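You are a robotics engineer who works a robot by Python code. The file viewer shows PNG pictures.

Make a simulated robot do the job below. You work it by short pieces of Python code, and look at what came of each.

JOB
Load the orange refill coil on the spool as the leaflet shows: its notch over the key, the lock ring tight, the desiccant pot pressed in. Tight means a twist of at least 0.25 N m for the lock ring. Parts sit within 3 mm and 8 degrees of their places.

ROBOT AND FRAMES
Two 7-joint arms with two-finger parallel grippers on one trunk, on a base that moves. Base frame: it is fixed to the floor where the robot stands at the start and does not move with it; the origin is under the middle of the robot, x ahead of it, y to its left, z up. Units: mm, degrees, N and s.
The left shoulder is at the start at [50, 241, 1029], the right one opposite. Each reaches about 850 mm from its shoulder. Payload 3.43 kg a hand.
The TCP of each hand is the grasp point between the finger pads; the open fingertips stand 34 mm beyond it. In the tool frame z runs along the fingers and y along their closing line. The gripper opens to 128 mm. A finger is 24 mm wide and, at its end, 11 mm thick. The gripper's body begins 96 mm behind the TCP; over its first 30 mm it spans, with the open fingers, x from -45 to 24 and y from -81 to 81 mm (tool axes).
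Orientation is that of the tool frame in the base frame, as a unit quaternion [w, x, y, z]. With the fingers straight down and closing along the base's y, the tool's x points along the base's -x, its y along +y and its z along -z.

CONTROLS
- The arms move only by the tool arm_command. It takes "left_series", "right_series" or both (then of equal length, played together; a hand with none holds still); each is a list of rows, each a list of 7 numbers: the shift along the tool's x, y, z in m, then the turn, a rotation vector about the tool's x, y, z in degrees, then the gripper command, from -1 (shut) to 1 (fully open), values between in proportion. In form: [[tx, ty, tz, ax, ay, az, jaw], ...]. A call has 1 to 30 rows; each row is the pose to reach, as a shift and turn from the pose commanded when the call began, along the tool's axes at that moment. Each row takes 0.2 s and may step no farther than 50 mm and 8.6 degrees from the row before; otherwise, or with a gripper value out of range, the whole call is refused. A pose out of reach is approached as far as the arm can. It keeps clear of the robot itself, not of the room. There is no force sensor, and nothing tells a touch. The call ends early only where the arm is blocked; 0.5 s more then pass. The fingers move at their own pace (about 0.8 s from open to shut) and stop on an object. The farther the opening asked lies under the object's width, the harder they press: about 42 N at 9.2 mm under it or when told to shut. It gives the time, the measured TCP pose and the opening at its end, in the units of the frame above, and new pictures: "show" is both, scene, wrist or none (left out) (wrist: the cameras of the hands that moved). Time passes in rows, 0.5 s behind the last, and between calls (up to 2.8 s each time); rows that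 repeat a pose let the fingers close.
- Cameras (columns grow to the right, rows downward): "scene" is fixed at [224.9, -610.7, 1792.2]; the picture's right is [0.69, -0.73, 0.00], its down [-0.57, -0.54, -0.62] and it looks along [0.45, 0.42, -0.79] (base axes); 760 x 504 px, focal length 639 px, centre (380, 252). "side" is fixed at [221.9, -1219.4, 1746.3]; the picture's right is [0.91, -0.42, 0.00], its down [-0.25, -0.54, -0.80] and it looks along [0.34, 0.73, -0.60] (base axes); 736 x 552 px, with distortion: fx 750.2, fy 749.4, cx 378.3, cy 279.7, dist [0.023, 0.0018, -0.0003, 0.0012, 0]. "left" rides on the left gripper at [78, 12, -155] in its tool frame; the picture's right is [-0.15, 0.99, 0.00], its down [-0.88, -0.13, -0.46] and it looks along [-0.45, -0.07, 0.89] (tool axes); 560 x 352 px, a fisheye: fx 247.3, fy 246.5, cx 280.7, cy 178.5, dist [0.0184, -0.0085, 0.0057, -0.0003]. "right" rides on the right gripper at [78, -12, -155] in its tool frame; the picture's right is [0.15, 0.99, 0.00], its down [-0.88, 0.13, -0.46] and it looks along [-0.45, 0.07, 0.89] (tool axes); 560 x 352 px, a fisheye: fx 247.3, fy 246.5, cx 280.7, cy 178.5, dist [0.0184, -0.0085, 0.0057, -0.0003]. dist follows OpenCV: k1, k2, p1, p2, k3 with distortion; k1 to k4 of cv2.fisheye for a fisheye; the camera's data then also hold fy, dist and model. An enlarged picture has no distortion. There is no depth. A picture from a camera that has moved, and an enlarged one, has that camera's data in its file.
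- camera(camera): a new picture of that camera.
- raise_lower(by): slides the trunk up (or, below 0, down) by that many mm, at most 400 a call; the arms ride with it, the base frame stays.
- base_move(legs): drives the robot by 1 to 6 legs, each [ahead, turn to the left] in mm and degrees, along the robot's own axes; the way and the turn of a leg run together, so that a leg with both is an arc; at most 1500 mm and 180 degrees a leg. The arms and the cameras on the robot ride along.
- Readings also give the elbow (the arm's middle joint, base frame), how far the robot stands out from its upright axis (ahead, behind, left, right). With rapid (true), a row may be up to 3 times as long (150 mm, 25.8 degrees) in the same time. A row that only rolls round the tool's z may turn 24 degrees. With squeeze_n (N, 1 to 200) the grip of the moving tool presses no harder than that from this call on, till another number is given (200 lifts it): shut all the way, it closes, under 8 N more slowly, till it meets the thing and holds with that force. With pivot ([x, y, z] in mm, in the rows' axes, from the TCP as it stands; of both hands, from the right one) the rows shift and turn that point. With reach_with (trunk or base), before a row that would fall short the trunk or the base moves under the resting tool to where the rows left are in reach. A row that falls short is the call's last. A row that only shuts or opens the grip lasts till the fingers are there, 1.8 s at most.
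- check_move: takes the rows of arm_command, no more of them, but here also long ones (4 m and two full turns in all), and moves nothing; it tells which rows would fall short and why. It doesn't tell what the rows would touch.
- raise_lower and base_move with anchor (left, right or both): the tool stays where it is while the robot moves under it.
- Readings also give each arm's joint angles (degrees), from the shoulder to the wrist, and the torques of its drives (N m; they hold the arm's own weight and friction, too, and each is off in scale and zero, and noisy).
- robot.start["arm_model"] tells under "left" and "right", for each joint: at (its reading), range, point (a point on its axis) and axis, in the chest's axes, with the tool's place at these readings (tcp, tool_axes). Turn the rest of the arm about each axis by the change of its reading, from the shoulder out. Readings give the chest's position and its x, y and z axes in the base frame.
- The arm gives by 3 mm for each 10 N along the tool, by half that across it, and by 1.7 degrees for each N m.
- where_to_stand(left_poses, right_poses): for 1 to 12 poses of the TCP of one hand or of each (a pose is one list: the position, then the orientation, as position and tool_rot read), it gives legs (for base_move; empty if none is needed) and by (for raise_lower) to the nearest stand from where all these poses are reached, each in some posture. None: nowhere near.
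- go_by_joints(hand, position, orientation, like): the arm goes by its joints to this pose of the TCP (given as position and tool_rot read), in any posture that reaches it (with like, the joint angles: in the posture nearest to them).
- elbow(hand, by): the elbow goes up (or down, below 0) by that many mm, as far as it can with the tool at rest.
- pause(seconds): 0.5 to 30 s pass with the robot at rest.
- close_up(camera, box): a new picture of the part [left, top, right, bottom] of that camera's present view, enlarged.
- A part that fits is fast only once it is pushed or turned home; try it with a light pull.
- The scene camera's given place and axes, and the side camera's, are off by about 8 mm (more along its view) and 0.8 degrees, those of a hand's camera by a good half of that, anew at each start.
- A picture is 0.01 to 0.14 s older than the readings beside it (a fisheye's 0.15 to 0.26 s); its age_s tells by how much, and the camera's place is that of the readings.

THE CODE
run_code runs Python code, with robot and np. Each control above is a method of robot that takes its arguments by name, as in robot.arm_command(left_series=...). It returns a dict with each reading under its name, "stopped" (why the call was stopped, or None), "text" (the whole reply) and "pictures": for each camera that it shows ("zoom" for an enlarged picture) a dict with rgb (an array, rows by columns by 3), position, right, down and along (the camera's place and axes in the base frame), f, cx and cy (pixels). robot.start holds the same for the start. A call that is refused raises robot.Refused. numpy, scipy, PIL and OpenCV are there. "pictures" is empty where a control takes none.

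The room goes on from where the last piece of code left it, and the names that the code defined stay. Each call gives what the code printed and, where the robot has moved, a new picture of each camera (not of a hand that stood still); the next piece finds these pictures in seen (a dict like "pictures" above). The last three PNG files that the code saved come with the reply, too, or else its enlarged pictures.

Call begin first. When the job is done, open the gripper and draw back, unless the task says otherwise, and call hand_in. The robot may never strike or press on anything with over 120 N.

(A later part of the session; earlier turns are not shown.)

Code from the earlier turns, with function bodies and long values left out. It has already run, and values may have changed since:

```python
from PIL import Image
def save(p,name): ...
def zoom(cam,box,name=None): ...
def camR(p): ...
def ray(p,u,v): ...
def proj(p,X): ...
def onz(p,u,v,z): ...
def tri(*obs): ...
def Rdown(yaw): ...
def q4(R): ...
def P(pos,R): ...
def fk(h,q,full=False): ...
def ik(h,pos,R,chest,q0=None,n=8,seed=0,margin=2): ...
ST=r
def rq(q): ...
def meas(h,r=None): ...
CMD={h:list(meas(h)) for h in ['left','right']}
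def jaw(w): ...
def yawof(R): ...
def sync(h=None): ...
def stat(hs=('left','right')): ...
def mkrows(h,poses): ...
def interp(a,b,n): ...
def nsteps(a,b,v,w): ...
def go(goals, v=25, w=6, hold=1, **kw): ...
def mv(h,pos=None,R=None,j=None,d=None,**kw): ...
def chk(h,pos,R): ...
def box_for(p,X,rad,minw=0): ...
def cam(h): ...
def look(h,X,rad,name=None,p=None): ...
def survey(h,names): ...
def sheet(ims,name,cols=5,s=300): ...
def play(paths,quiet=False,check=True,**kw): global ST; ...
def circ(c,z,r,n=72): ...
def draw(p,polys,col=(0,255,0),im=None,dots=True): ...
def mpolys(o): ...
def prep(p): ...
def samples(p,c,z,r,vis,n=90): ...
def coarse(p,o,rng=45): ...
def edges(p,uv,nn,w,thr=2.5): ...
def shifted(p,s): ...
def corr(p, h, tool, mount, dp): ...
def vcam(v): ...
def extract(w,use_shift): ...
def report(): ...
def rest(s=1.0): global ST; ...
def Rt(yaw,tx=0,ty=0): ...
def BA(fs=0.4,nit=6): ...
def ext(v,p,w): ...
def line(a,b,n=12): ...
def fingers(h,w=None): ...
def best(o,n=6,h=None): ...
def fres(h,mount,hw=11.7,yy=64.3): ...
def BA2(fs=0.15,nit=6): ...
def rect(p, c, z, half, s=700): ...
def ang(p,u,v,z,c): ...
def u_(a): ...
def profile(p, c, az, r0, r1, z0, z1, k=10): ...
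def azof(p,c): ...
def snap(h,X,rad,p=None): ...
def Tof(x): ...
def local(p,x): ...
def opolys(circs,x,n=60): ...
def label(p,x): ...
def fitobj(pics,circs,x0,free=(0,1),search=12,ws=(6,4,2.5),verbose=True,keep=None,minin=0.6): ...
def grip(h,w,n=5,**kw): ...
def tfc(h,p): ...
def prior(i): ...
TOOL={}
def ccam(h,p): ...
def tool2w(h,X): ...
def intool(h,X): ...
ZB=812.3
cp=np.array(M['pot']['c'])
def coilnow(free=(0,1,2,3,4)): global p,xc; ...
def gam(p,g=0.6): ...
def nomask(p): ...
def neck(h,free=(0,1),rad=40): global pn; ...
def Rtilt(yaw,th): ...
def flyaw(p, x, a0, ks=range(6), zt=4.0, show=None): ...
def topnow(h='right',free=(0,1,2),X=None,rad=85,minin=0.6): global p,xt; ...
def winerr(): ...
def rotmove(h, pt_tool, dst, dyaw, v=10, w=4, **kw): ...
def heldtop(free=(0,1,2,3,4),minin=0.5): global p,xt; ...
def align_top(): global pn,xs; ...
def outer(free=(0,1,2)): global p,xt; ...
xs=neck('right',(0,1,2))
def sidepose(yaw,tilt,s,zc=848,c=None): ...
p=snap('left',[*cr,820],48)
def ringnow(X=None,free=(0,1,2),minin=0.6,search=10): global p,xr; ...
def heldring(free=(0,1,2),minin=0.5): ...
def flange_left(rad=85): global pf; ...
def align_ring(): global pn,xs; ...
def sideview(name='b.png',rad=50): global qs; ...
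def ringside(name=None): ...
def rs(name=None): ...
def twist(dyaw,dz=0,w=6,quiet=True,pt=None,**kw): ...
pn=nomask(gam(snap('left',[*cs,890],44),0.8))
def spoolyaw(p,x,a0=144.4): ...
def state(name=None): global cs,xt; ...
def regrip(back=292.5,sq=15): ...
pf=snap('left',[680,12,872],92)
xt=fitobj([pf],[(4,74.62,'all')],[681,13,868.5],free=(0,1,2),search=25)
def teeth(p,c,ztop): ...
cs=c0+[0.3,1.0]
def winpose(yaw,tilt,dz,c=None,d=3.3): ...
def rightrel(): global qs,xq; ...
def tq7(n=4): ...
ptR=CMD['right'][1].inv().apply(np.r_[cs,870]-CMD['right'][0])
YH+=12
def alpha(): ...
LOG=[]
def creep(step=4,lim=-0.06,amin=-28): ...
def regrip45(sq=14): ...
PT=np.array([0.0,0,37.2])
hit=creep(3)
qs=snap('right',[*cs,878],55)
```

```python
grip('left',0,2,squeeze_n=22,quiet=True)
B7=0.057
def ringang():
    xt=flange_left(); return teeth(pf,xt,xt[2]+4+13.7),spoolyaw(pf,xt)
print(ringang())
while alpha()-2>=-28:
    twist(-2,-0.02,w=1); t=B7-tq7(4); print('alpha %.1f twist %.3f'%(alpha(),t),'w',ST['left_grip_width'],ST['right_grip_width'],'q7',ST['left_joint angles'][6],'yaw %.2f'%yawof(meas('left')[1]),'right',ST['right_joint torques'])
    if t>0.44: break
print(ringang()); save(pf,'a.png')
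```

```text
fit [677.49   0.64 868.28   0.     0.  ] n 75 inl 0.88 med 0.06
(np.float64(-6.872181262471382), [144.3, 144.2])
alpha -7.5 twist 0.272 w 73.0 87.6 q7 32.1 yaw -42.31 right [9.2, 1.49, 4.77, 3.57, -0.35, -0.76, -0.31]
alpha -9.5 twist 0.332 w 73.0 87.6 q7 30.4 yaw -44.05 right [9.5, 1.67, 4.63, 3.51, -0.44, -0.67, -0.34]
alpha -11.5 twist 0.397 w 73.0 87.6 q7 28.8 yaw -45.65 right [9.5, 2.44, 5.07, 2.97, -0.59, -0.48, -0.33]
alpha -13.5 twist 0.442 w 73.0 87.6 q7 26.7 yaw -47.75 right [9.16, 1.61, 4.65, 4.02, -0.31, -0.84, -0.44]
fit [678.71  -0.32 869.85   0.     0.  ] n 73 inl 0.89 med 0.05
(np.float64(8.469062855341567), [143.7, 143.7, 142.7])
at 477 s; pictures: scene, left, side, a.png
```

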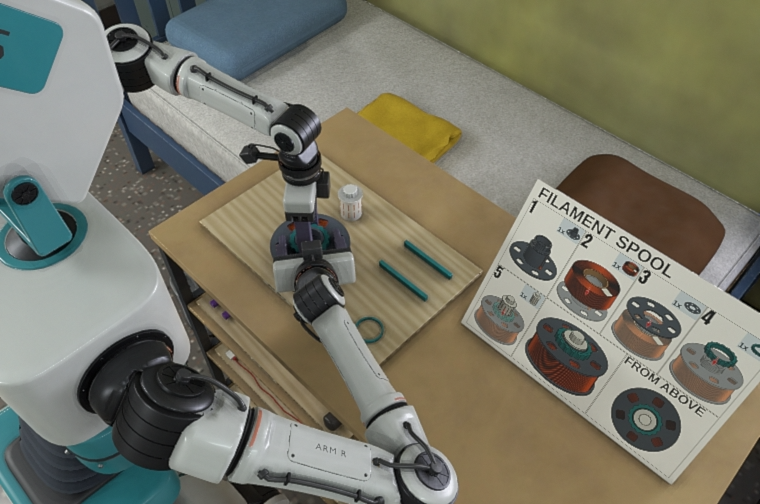

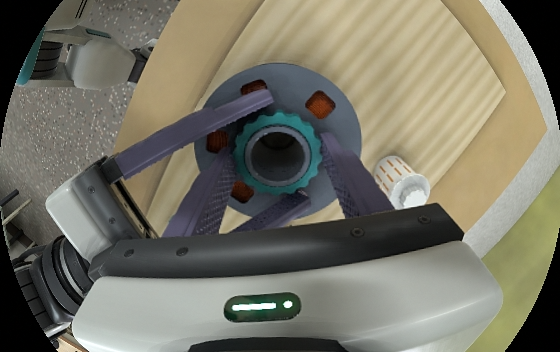

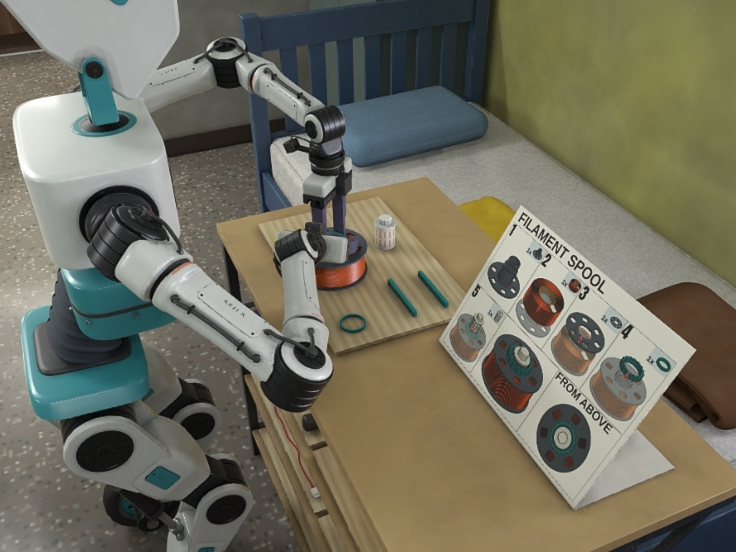

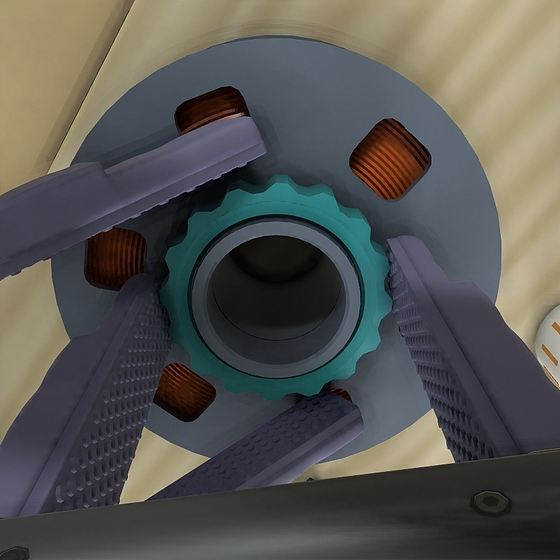

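```python
grip('left',82,5,quiet=True); rest(1); print(ringang(),'free tq7 %.3f'%tq7(5))
rest(5); print(ringang())
mv('left',d=[0,0,25],v=5); mv('left',d=[0,25,60],v=12); rest(); print(ringang()); save(pf,'a.png')
qs=snap('right',[*cs,878],55); Image.fromarray(gam(qs,0.7)['rgb'][::-1,::-1]).save('b.png')
```

```text
fit [677.35   0.03 867.99   0.     0.  ] n 73 inl 0.90 med 0.05
(np.float64(9.379749726281629), [144.6, 144.0]) free tq7 0.058
fit [677.44   0.13 868.04   0.     0.  ] n 79 inl 0.89 med 0.05
(np.float64(9.35019797885765), [144.6, 144.0])
left [676.8  -0.2 935.4] yaw -48.7 z [ 0.  0. -1.] err [-1.23 -0.82 -0.46] [ 0.06 -0.15  0.05] w 82.0 q [102  12 -98  87 102 -84  25] tq [13.24, 2.24, 5.31, -2.16, 0.22, -0.03, 0.09]
left [677.3  26.3 995.8] yaw -48.7 z [ 0. -0. -1.] err [-0.73  0.68 -0.06] [-0.09 -0.21  0.05] w 82.0 q [107  16 -95  88 106 -90  23] tq [11.98, 1.84, 4.73, -2.87, 0.12, 0.05, 0.08]
fit [677.93   1.29 868.53   0.     0.  ] n 85 inl 0.85 med 0.09
(np.float64(9.267888770504236), [144.7, 144.4, 144.2, 144.4])
at 492 s; pictures: scene, left, side, a.png, b.png
```

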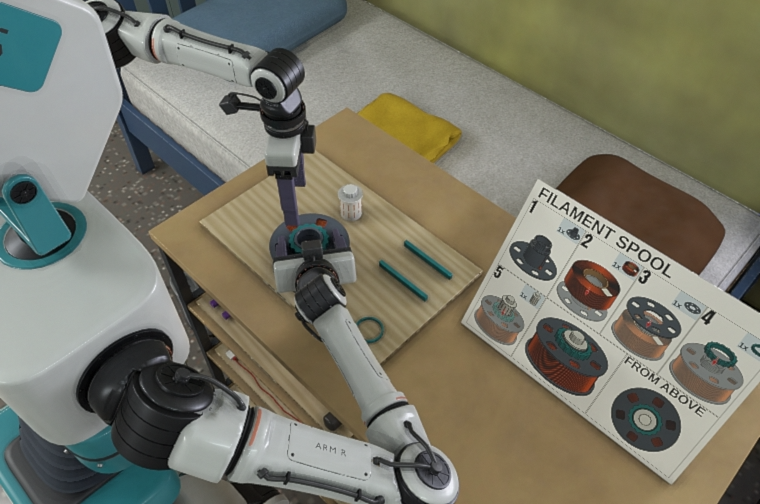

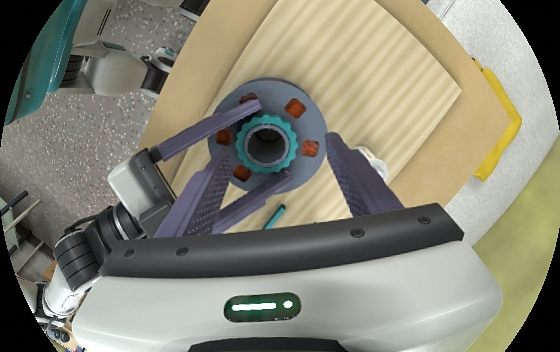

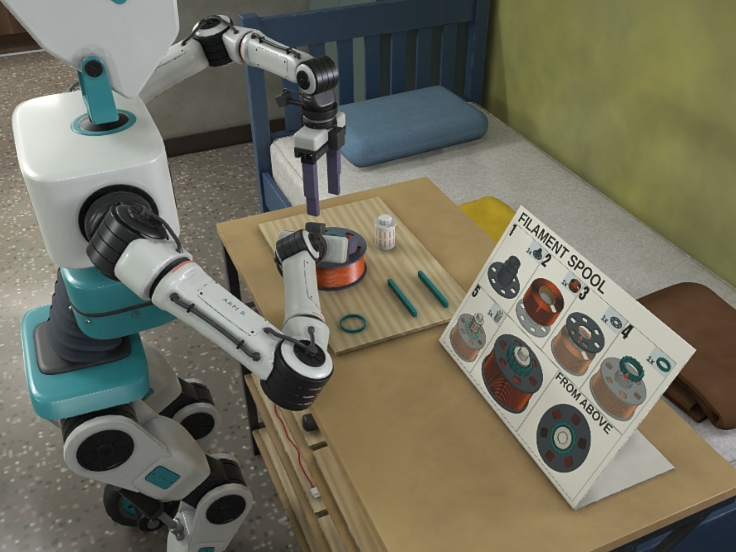

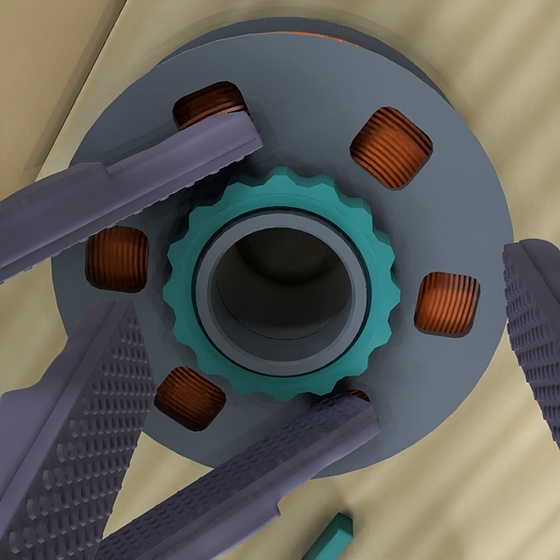

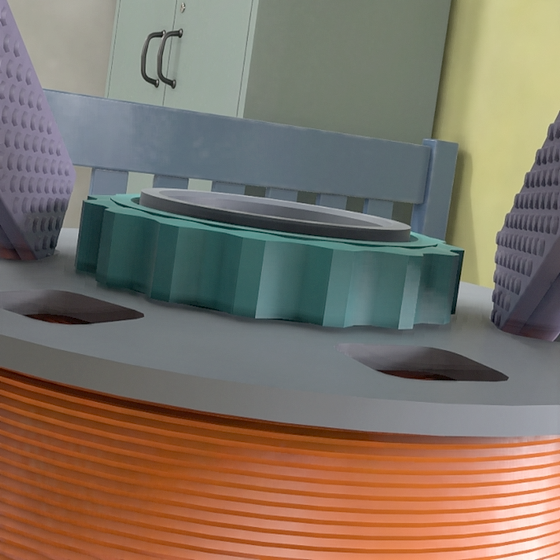

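```python
cs=np.array([677.6,0.5])
YK=-35
mv('left',[cp[0],cp[1],960],YK,j=jaw(50),v=15); rest()
def potnow(X=None,free=(0,1,2),minin=0.6,search=10):
    global p,xp
    X=xp if X is None else X
    p=snap('left',[X[0],X[1],X[2]+42],50); xp=fitobj([p],'pot',X,free=free,minin=minin,search=search); t=intool('left',xp); print('in tool',t,'w',ST['left_grip_width'],'tool-cmd',TOOL['left'][0]-CMD['left'][0]); return t
t=potnow([*cp,ZB])
Image.fromarray(draw(p,opolys('pot',xp))).save('a.png')
mv('left',d=CMD['left'][1].apply([t[0],t[1],t[2]-(34+60.4+16)]),v=8); rest(); t=potnow()
Image.fromarray(draw(p,opolys('pot',xp)+fingers('left'))).save('b.png')
```

```text
left [818.3  37.9 960.8] yaw -35.3 z [-0.  0. -1.] err [-1.56 -0.9   0.8 ] [ 0.18  0.18 -0.28] w 50.1 q [ 99   0 -98  42 102 -92   6] tq [15.97, 2.28, 3.39, -2.09, 0.17, 0.01, 0.08]
fit [820.26  38.3  812.2    0.     0.  ] n 115 inl 0.97 med 0.05
in tool [ -2.66   0.55 148.4 ] w 50.1 tool-cmd [-1.65 -0.03  0.61]
left [820.9  38.3 922.8] yaw -35.0 z [-0.    0.01 -1.  ] err [-1.46  0.57  0.8 ] [ 0.29  0.15 -0.02] w 50.1 q [ 96   0 -99  42 100 -88   6] tq [15.23, 1.13, 3.3, -2.49, 0.19, 0.05, 0.04]
fit [821.25  38.7  812.79   0.     0.  ] n 115 inl 0.93 med 0.04
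in tool [  0.62  -0.16 109.64] w 50.1 tool-cmd [-0.18  0.35  0.43]
at 499 s; pictures: scene, left, side, a.png, b.png
```

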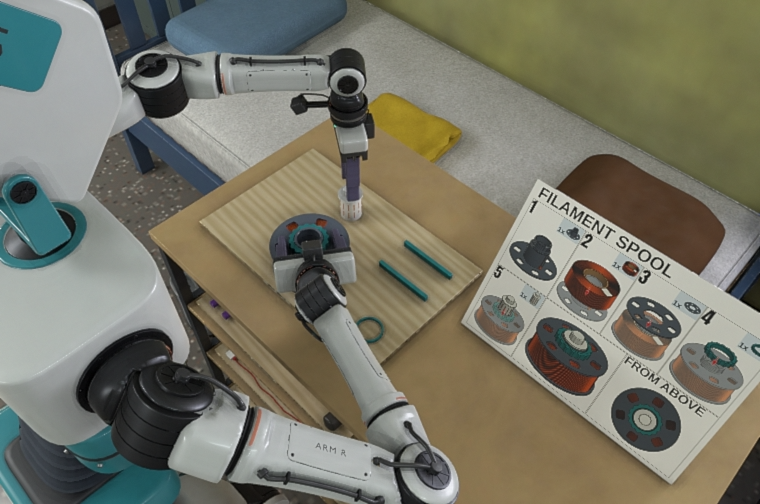

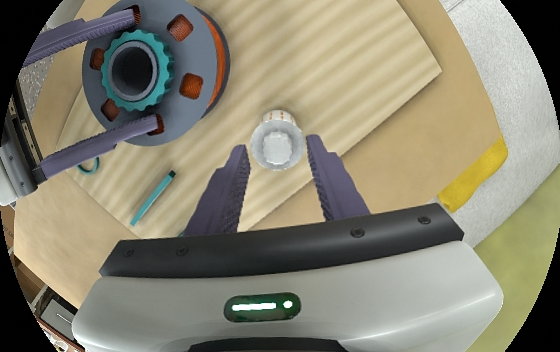

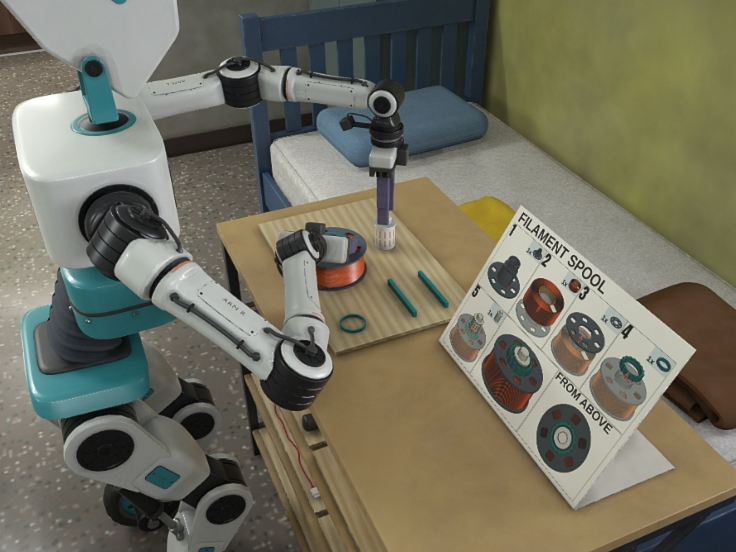

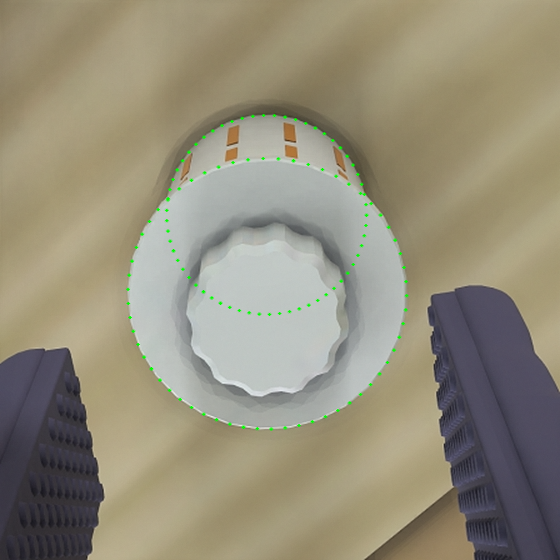

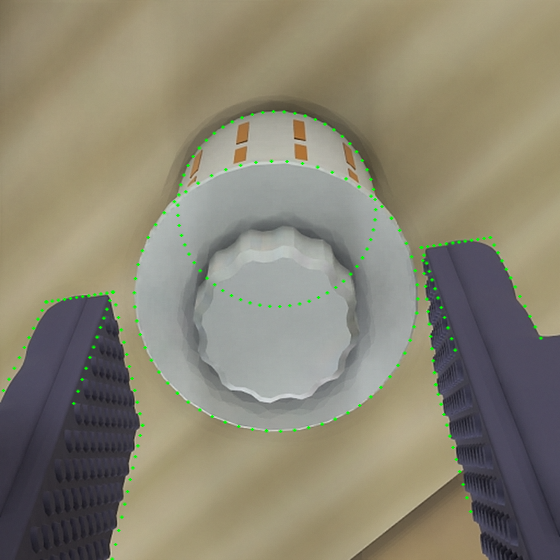

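```python
mv('left',d=CMD['left'][1].apply([t[0],t[1],t[2]-96.5]),v=3,j=jaw(40)); rest(); t=potnow()
assert abs(t[:2]).max()<1.5
grip('left',0,7,squeeze_n=15); grip('left',0,3,squeeze_n=35); rest(0.5); tP=potnow(minin=0.4)
def heldpot(free=(0,1,2),minin=0.4):
    f=cam('left'); ccam('left',f); return potnow(tool2w('left',tP),free=free,minin=minin,search=0)
mv('left',d=[0,0,8],v=2); rest(0.5); tP=heldpot((0,1,2,3,4))
Image.fromarray(draw(p,opolys('pot',xp))).save('a.png')
q=ccam('side',zoom('side',[335,180,445,265])); Image.fromarray(draw(q,opolys('pot',xp))).save('b.png')
```

```text
left [820.1  38.  909.3] yaw -35.2 z [-0.01  0.   -1.  ] err [-1.66  0.05  0.44] [ 0.21  0.29 -0.17] w 40.4 q [ 94   0 -99  42 100 -87   6] tq [15.83, 1.65, 3.25, -1.69, 0.2, 0.05, 0.12]
fit [822.07  38.6  810.85   0.     0.  ] n 83 inl 0.98 med 0.04
in tool [-0.05 -0.3  96.55] w 40.4 tool-cmd [ 0.73  0.52 -1.46]
left [820.2  38.1 909.4] yaw -35.2 z [-0.    0.01 -1.  ] err [-1.56  0.15  0.54] [ 0.29  0.15 -0.17] w 26.8 q [ 94   0 -99  42 100 -87   6] tq [15.76, 1.15, 3.34, -2.08, 0.24, 0.0, 0.08]
left [820.3  38.1 909.4] yaw -35.2 z [-0.    0.01 -1.  ] err [-1.46  0.15  0.54] [ 0.29  0.15 -0.17] w 26.7 q [ 94   0 -99  42 100 -87   6] tq [15.98, 1.29, 2.95, -1.96, 0.19, -0.02, 0.03]
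fit [822.15  38.78 811.32   0.     0.  ] n 71 inl 0.99 med 0.04
in tool [ 0.07 -0.34 96.18] w 26.7 tool-cmd [ 0.9   0.61 -1.37]
left [821.1  38.8 916. ] yaw -35.2 z [-0.    0.01 -1.  ] err [-0.66  0.85 -0.86] [ 0.29  0.15 -0.17] w 26.7 q [  95    0 -100   42  101  -87    6] tq [16.46, 1.04, 3.59, -2.23, 0.22, -0.01, 0.04]
fit [820.65  39.48 820.17  -0.24  -0.07] n 69 inl 1.00 med 0.04
in tool [ 0.22 -0.33 95.48] w 26.7 tool-cmd [-0.41  1.23 -1.21]
at 507 s; pictures: scene, left, side, a.png, b.png
```

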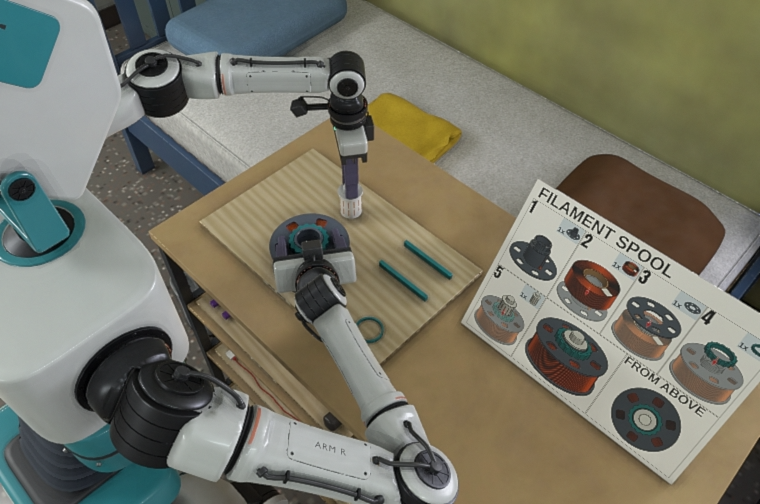

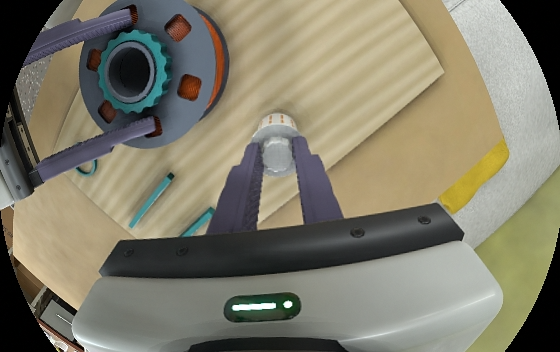

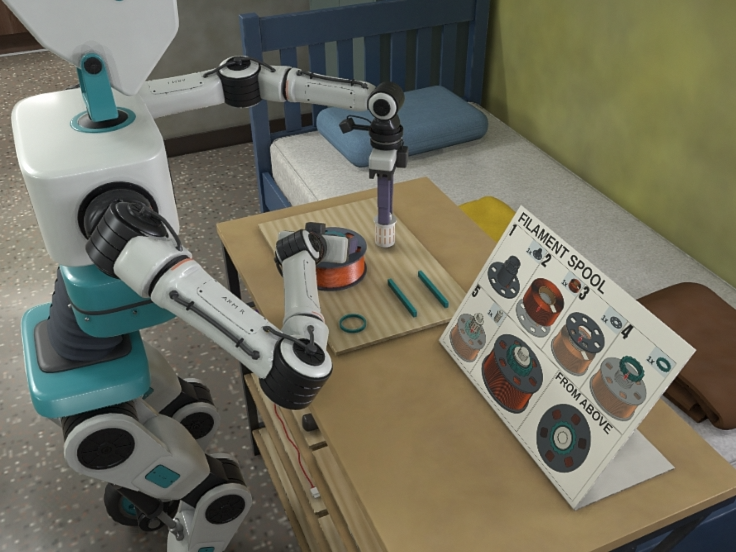

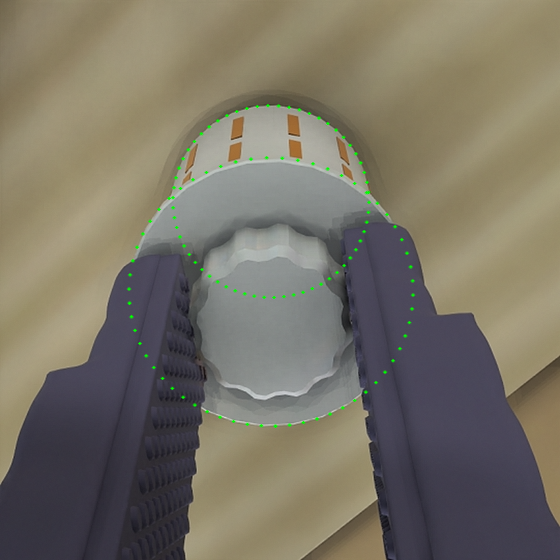

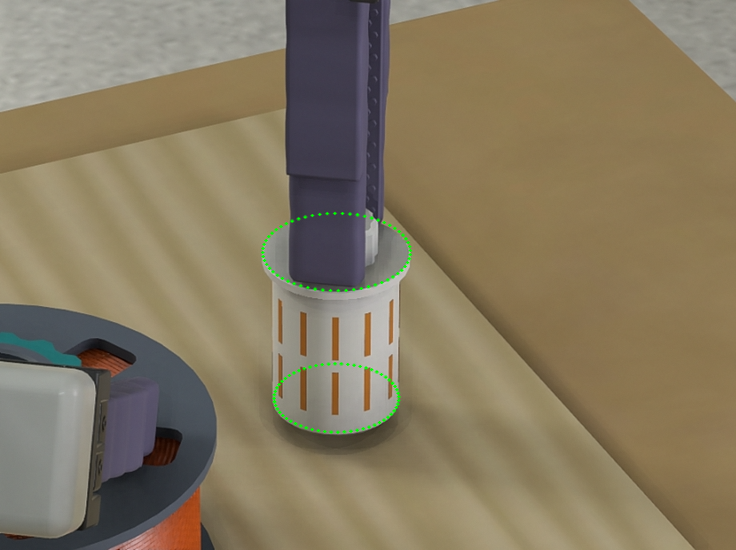

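```python
tP=np.array([0.1,-0.33,96.2])
mv('left',d=[0,0,88],v=12)
mv('left',np.r_[cs,906]-CMD['left'][1].apply(tP)+[0.8,-0.5,1],v=15)
mv('left',d=[0,0,-12],v=4); rest()
def align_pot():
    global xt,xs,pn
    heldpot(); xt=flange_left()
    pn=nomask(gam(snap('left',[*cs,900],42),0.8))
    def keep(p,uv,z,r):
        k=np.ones(len(uv),bool)
        for zz,rr in ((1.9,22.5),(20,22.5),(40,22.5),(58,26)):
            X=np.array([onz(p,u,v,xp[2]+zz) for u,v in uv]); k&=np.hypot(*(X[:,:2]-xp[:2]).T)>rr
        return k
    print('pot-flange',xp[:3]-xt[:3])
    Image.fromarray(draw(pn,opolys('neck',[xt[0],xt[1],xt[2]-56.5])+opolys('pot',xp))).save('a.png')
align_pot()
qs=snap('right',[*cs,900],50); Image.fromarray(draw(qs,opolys('neck',[xt[0],xt[1],xt[2]-56.5])+opolys('pot',xp))[::-1,::-1]).save('b.png')
```

```text
left [ 822.1   38.  1004.3] yaw -35.2 z [-0.  0. -1.] err [ 0.34  0.05 -0.56] [ 0.14  0.07 -0.17] w 26.7 q [102  -3 -95  36 102 -97   3] tq [15.97, 1.77, 2.97, -2.42, 0.19, -0.09, 0.04]
left [ 679.     0.4 1003.6] yaw -35.2 z [-0.  0. -1.] err [0.33 0.19 0.4 ] [ 0.25  0.04 -0.17] w 26.7 q [108  11 -95  84 107 -90  37] tq [12.71, 1.59, 5.22, -3.7, 0.28, -0.06, 0.02]
left [677.7   1.  992.4] yaw -35.2 z [-0.  0. -1.] err [-0.97  0.79  1.2 ] [ 0.18  0.18 -0.17] w 26.7 q [107  11 -96  84 106 -89  38] tq [12.75, 1.55, 4.94, -3.37, 0.14, -0.01, 0.05]
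fit [677.34   1.   894.74   0.     0.  ] n 64 inl 0.98 med 0.03
in tool [ 0.17 -0.23 95.91] w 26.7 tool-cmd [-0.72  0.44 -0.55]
fit [677.32   1.58 868.46   0.     0.  ] n 87 inl 0.93 med 0.04
pot-flange [ 0.02 -0.59 26.28]
at 513 s; pictures: scene, left, side, a.png, b.png
```

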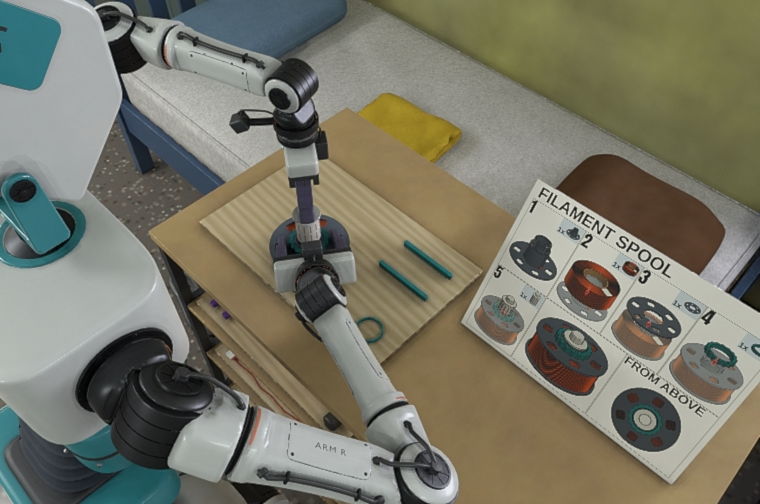

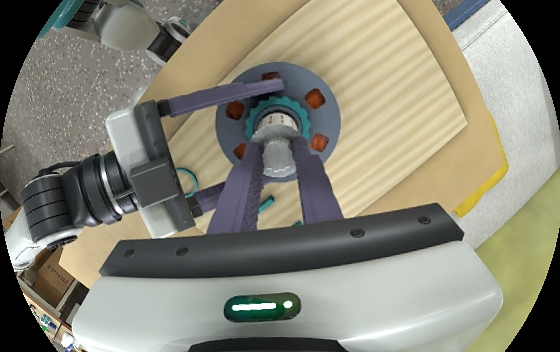

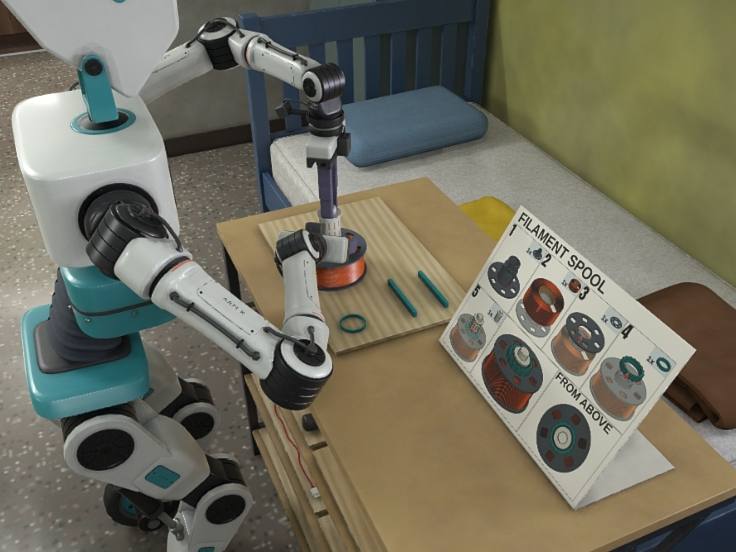

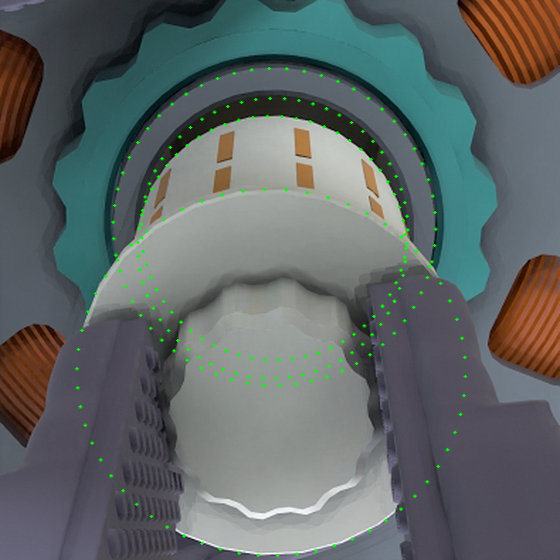

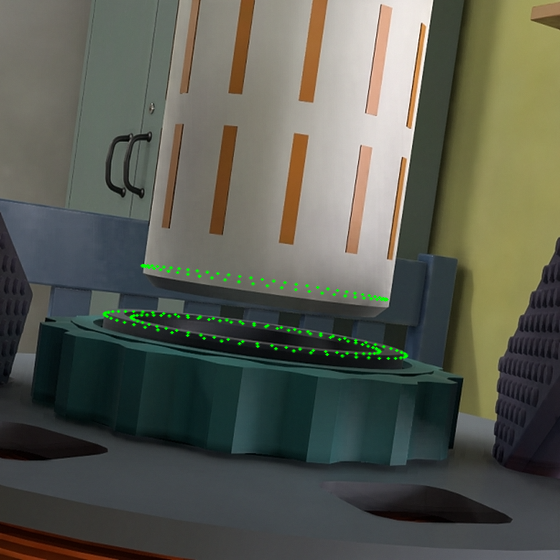

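```python
def depth():
    global xt
    xt=flange_left(); t=intool('left',xt); d=t[2]-tP[2]
    print('   pot foot over flange underside %.2f'%d,'lateral',t[:2]-tP[:2],'lag %.2f'%(d-(CMD['left'][0][2]-Z0)),'tq',ST['left_joint torques'],'w',ST['left_grip_width']); return d,d-(CMD['left'][0][2]-Z0)
Z0=0; d,l=depth(); Z0=CMD['left'][0][2]-d
mv('left',d=[0,0.5,0],v=1,quiet=True)
for dz in (-6,-5,-10,-15,-14,-6):
    mv('left',d=[0,0,dz],v=2,quiet=True); rest(0.5); d,l=depth()
    if l>2.5: break
qs=snap('right',[*cs,895],50); Image.fromarray(qs['rgb'][::-1,::-1]).save('b.png')
```

```text
fit [677.32   1.58 868.46   0.     0.  ] n 87 inl 0.93 med 0.05
   pot foot over flange underside 26.00 lateral [0.28 0.51] lag -965.20 tq [13.21, 2.05, 5.03, -2.95, 0.23, -0.04, 0.07] w 26.7
fit [677.15   2.04 868.15   0.     0.  ] n 85 inl 0.93 med 0.05
   pot foot over flange underside 19.98 lateral [0.07 0.34] lag -0.02 tq [13.17, 2.31, 5.3, -2.83, 0.25, -0.02, 0.06] w 26.7
fit [678.21   0.75 868.83   0.     0.  ] n 87 inl 0.89 med 0.05
   pot foot over flange underside 14.83 lateral [-0.32 -0.21] lag -0.17 tq [13.34, 2.12, 5.2, -3.32, 0.18, -0.07, 0.07] w 26.7
fit [677.18   0.78 868.14   0.     0.  ] n 86 inl 0.91 med 0.05
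   pot foot over flange underside 4.97 lateral [-0.05  0.14] lag -0.03 tq [13.1, 2.53, 5.41, -3.01, 0.04, 0.07, 0.07] w 26.7
fit [677.5    0.91 868.83   0.     0.  ] n 83 inl 0.92 med 0.04
   pot foot over flange underside -10.60 lateral [-0.    0.16] lag -0.60 tq [13.19, 2.24, 5.19, -3.17, 0.11, 0.06, 0.01] w 26.7
fit [677.92   0.6  869.76   0.     0.  ] n 84 inl 0.90 med 0.05
   pot foot over flange underside -23.88 lateral [ 0.01 -0.01] lag 0.12 tq [14.01, 2.06, 5.55, -2.69, 0.16, 0.04, 0.05] w 26.7
fit [676.8    1.35 869.26   0.     0.  ] n 84 inl 0.90 med 0.06
   pot foot over flange underside -29.41 lateral [0.14 0.26] lag 0.59 tq [13.38, 1.48, 5.25, -3.25, -0.16, 0.46, 0.06] w 26.7
at 525 s; pictures: scene, left, side, b.png
```

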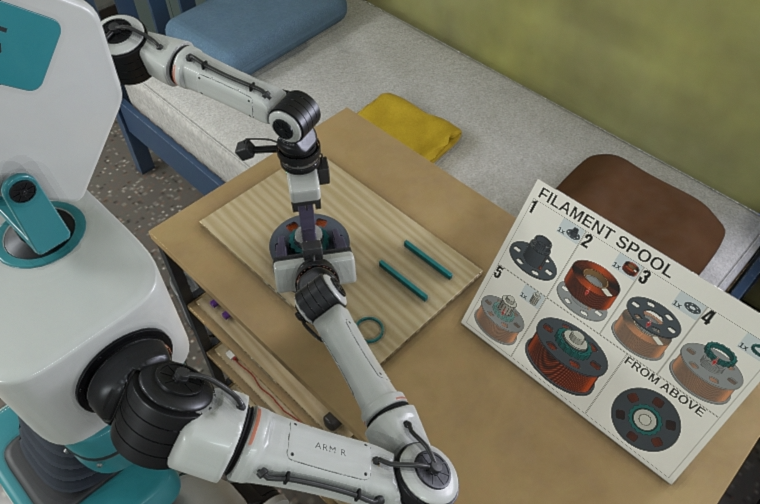

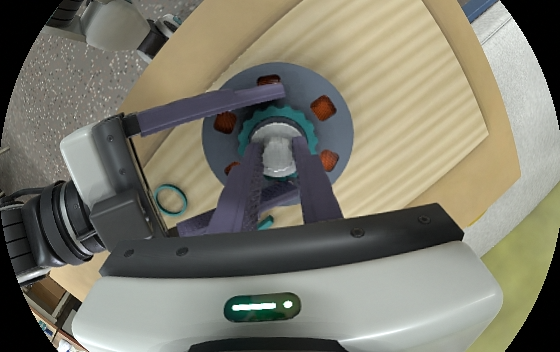

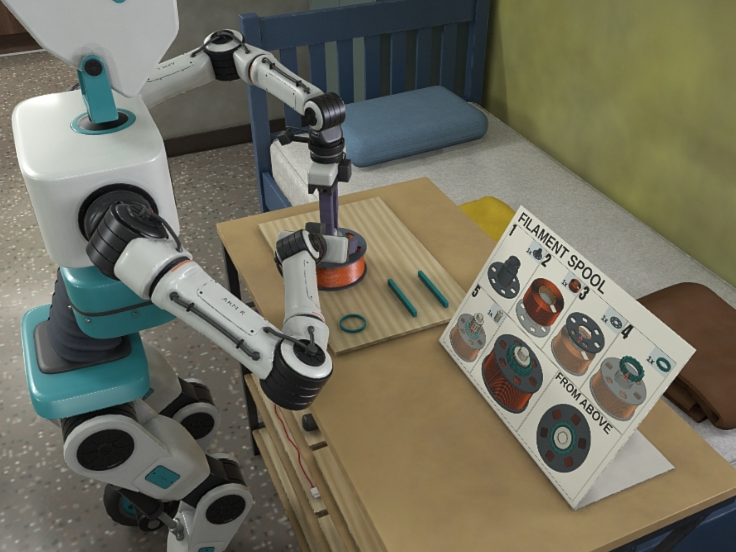

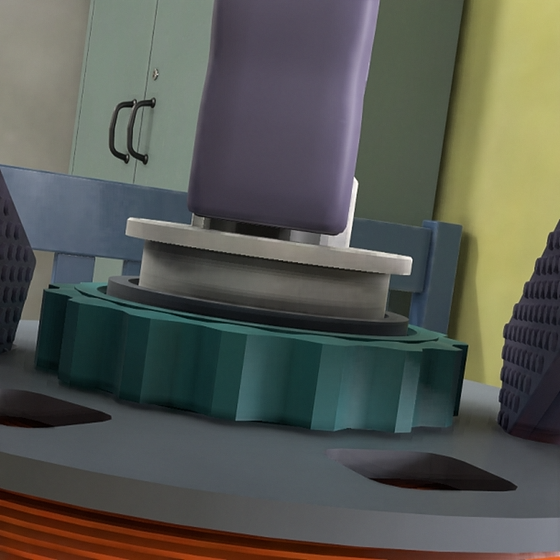

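```python
ims=[]
for k in range(6):
    mv('left',d=[0,0,-2],v=1,quiet=True); rest(0.5); d,l=depth()
    qs=snap('right',[*cs,890],36); ims.append(qs['rgb'][::-1,::-1])
    if l>8: break
sheet(ims,'b.png',3,500)
```

```text
fit [676.6    0.68 868.09   0.     0.  ] n 83 inl 0.89 med 0.05
   pot foot over flange underside -31.25 lateral [0.14 0.24] lag 0.75 tq [13.33, 1.8, 5.33, -2.37, 0.14, 0.06, 0.03] w 26.7
fit [677.19   0.18 869.09   0.     0.  ] n 84 inl 0.89 med 0.06
   pot foot over flange underside -32.99 lateral [0.11 0.24] lag 1.01 tq [13.49, 2.03, 5.35, -2.42, 0.25, 0.02, 0.0] w 26.7
fit [675.45   0.64 868.6    0.     0.  ] n 83 inl 0.90 med 0.05
   pot foot over flange underside -35.77 lateral [0.12 0.17] lag 0.23 tq [13.38, 2.1, 5.17, -2.52, 0.31, -0.01, 0.05] w 26.6
fit [677.03   1.47 867.96   0.     0.  ] n 80 inl 0.91 med 0.04
   pot foot over flange underside -36.93 lateral [-0.29  0.29] lag 1.07 tq [12.54, 1.97, 4.33, -1.93, 0.31, -0.2, 0.0] w 26.6
fit [676.98   1.4  867.97   0.     0.  ] n 81 inl 0.91 med 0.04
   pot foot over flange underside -36.95 lateral [-0.27  0.26] lag 3.05 tq [11.81, 2.26, 3.65, -2.67, -0.26, -0.14, 0.04] w 26.6
fit [677.02   1.42 867.97   0.     0.  ] n 79 inl 0.92 med 0.04
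   pot foot over flange underside -36.95 lateral [-0.27  0.26] lag 5.05 tq [9.96, 2.28, 2.93, -2.58, -0.21, 0.03, -0.02] w 26.6
at 532 s; pictures: scene, left, side, b.png
```

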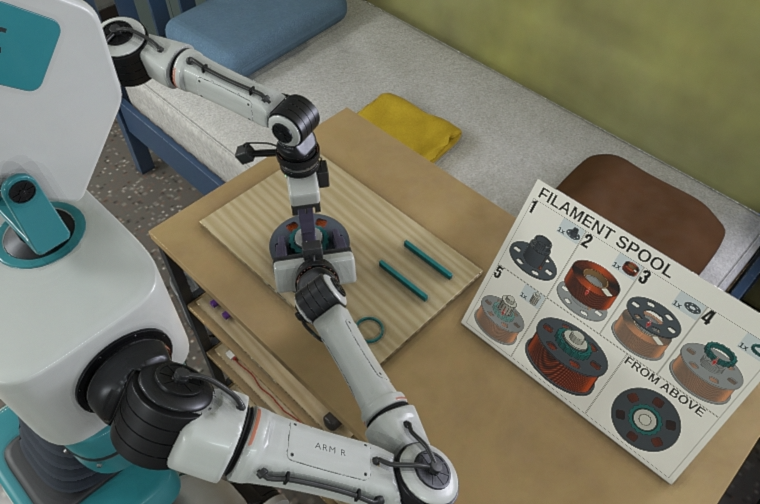

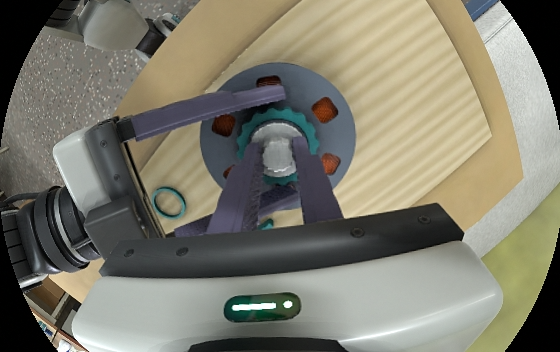

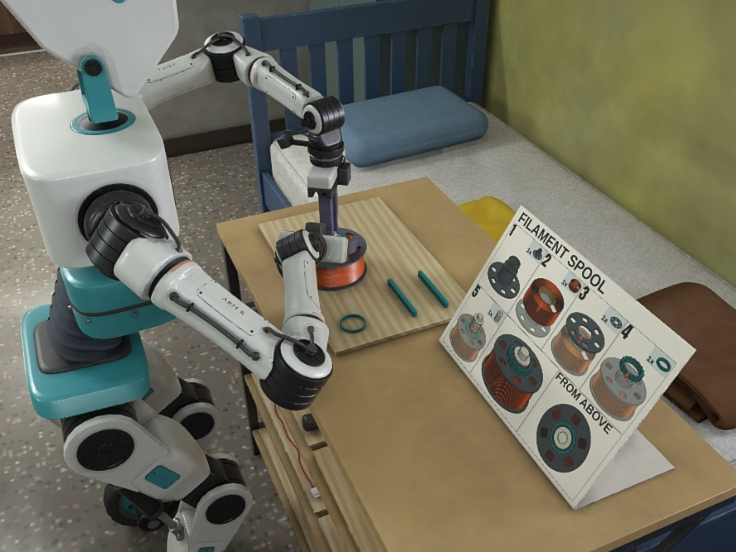

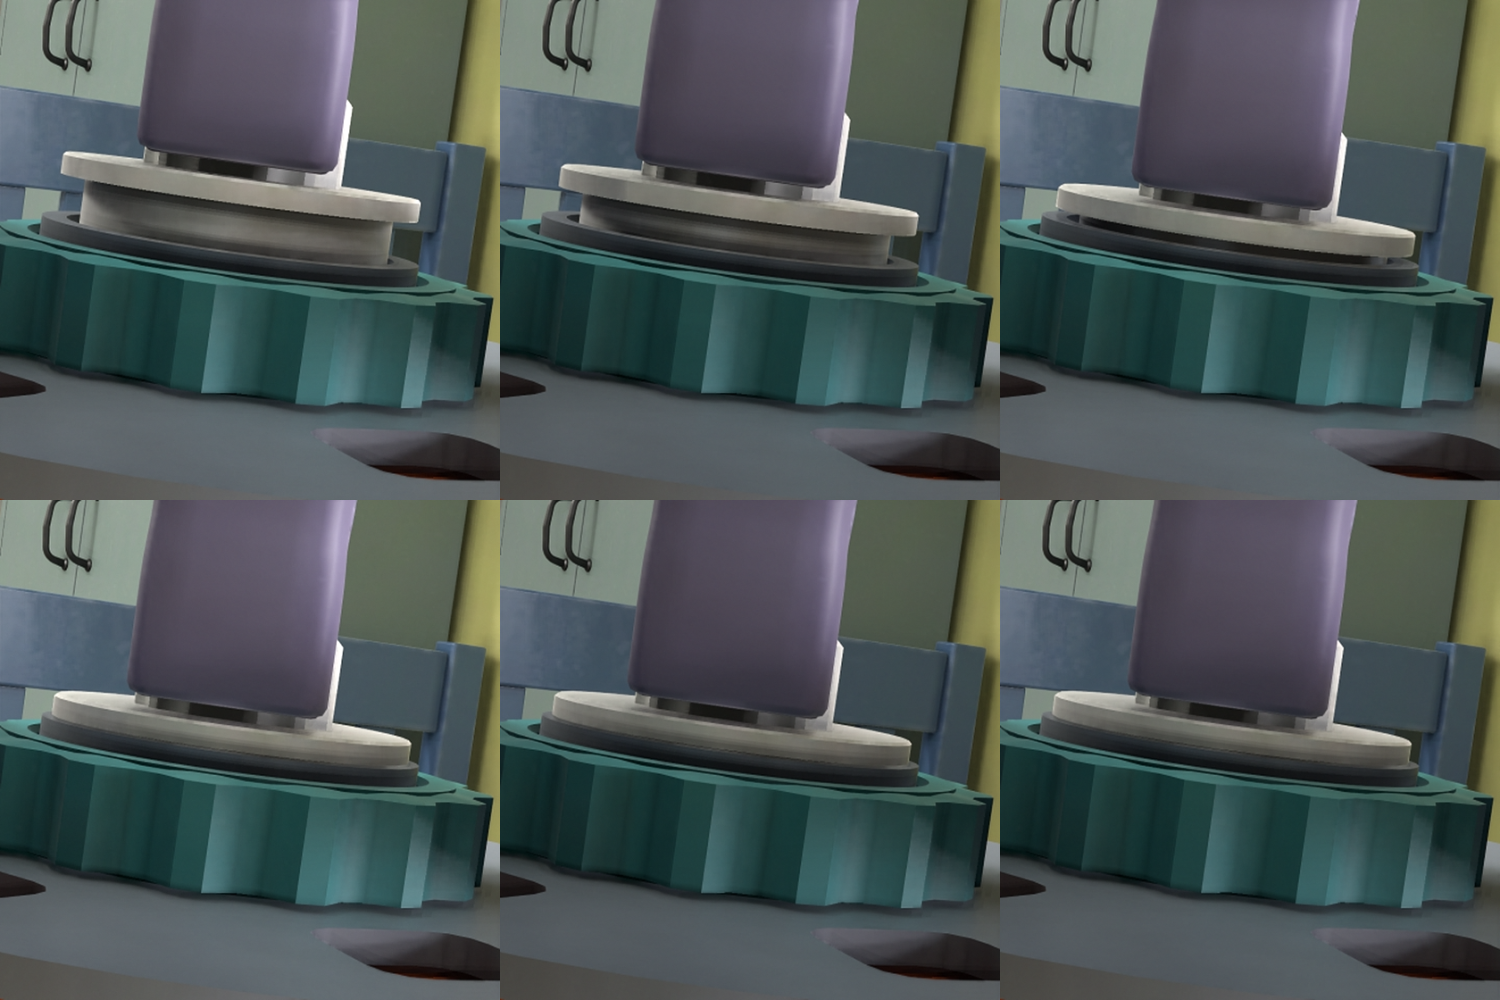

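```python
ims=[]
def shot(): 
    global qs
    qs=snap('right',[*cs,890],36); ims.append(qs['rgb'][::-1,::-1])
mv('left',d=[0,0,-4],v=1,quiet=True); rest(1); d,l=depth(); shot()
mv('left',d=[0,0,l-1.0],v=1.5,quiet=True); rest(0.5); d,l=depth(); shot()
for k in range(3):
    mv('left',d=[0,0,1.0],v=1,quiet=True); rest(0.5); d,l=depth(); shot(); print('flange z by left',xt[2],'right tq',ST['right_joint torques'])
sheet(ims,'b.png',3,500)
```

```text
fit [677.42   1.04 868.75   0.     0.  ] n 81 inl 0.90 med 0.05
   pot foot over flange underside -37.01 lateral [-0.16  0.16] lag 8.99 tq [6.16, 0.64, 0.92, -1.65, -0.07, 0.57, 0.05] w 26.6
fit [676.83   0.04 869.74   0.     0.  ] n 81 inl 0.91 med 0.05
   pot foot over flange underside -37.02 lateral [-0.26  0.15] lag 0.98 tq [12.13, 1.46, 4.55, -3.09, -0.08, 0.41, -0.01] w 26.6
fit [676.85   0.06 869.82   0.     0.  ] n 81 inl 0.91 med 0.05
   pot foot over flange underside -37.03 lateral [-0.29  0.21] lag -0.02 tq [13.39, 1.27, 4.97, -2.52, 0.0, -0.13, 0.09] w 26.6
flange z by left 869.8159663564822 right tq [9.76, 1.43, 5.2, 3.73, -0.45, -0.84, -0.17]
fit [677.19  -0.16 869.78   0.     0.  ] n 84 inl 0.89 med 0.05
   pot foot over flange underside -37.01 lateral [-0.29  0.23] lag -1.00 tq [14.41, 1.67, 6.23, -3.19, -0.05, 0.44, -0.03] w 26.6
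flange z by left 869.7846653529592 right tq [9.29, 1.22, 4.75, 4.13, -0.34, -0.88, -0.15]
fit [678.62   1.19 867.87   0.     0.  ] n 80 inl 0.90 med 0.04
   pot foot over flange underside -36.95 lateral [-0.3   0.25] lag -1.94 tq [15.24, 2.0, 6.69, -3.44, -0.15, 0.39, 0.06] w 26.6
flange z by left 867.8681556311756 right tq [8.72, 0.66, 4.44, 4.76, -0.13, -1.01, -0.18]
at 539 s; pictures: scene, side, b.png
```

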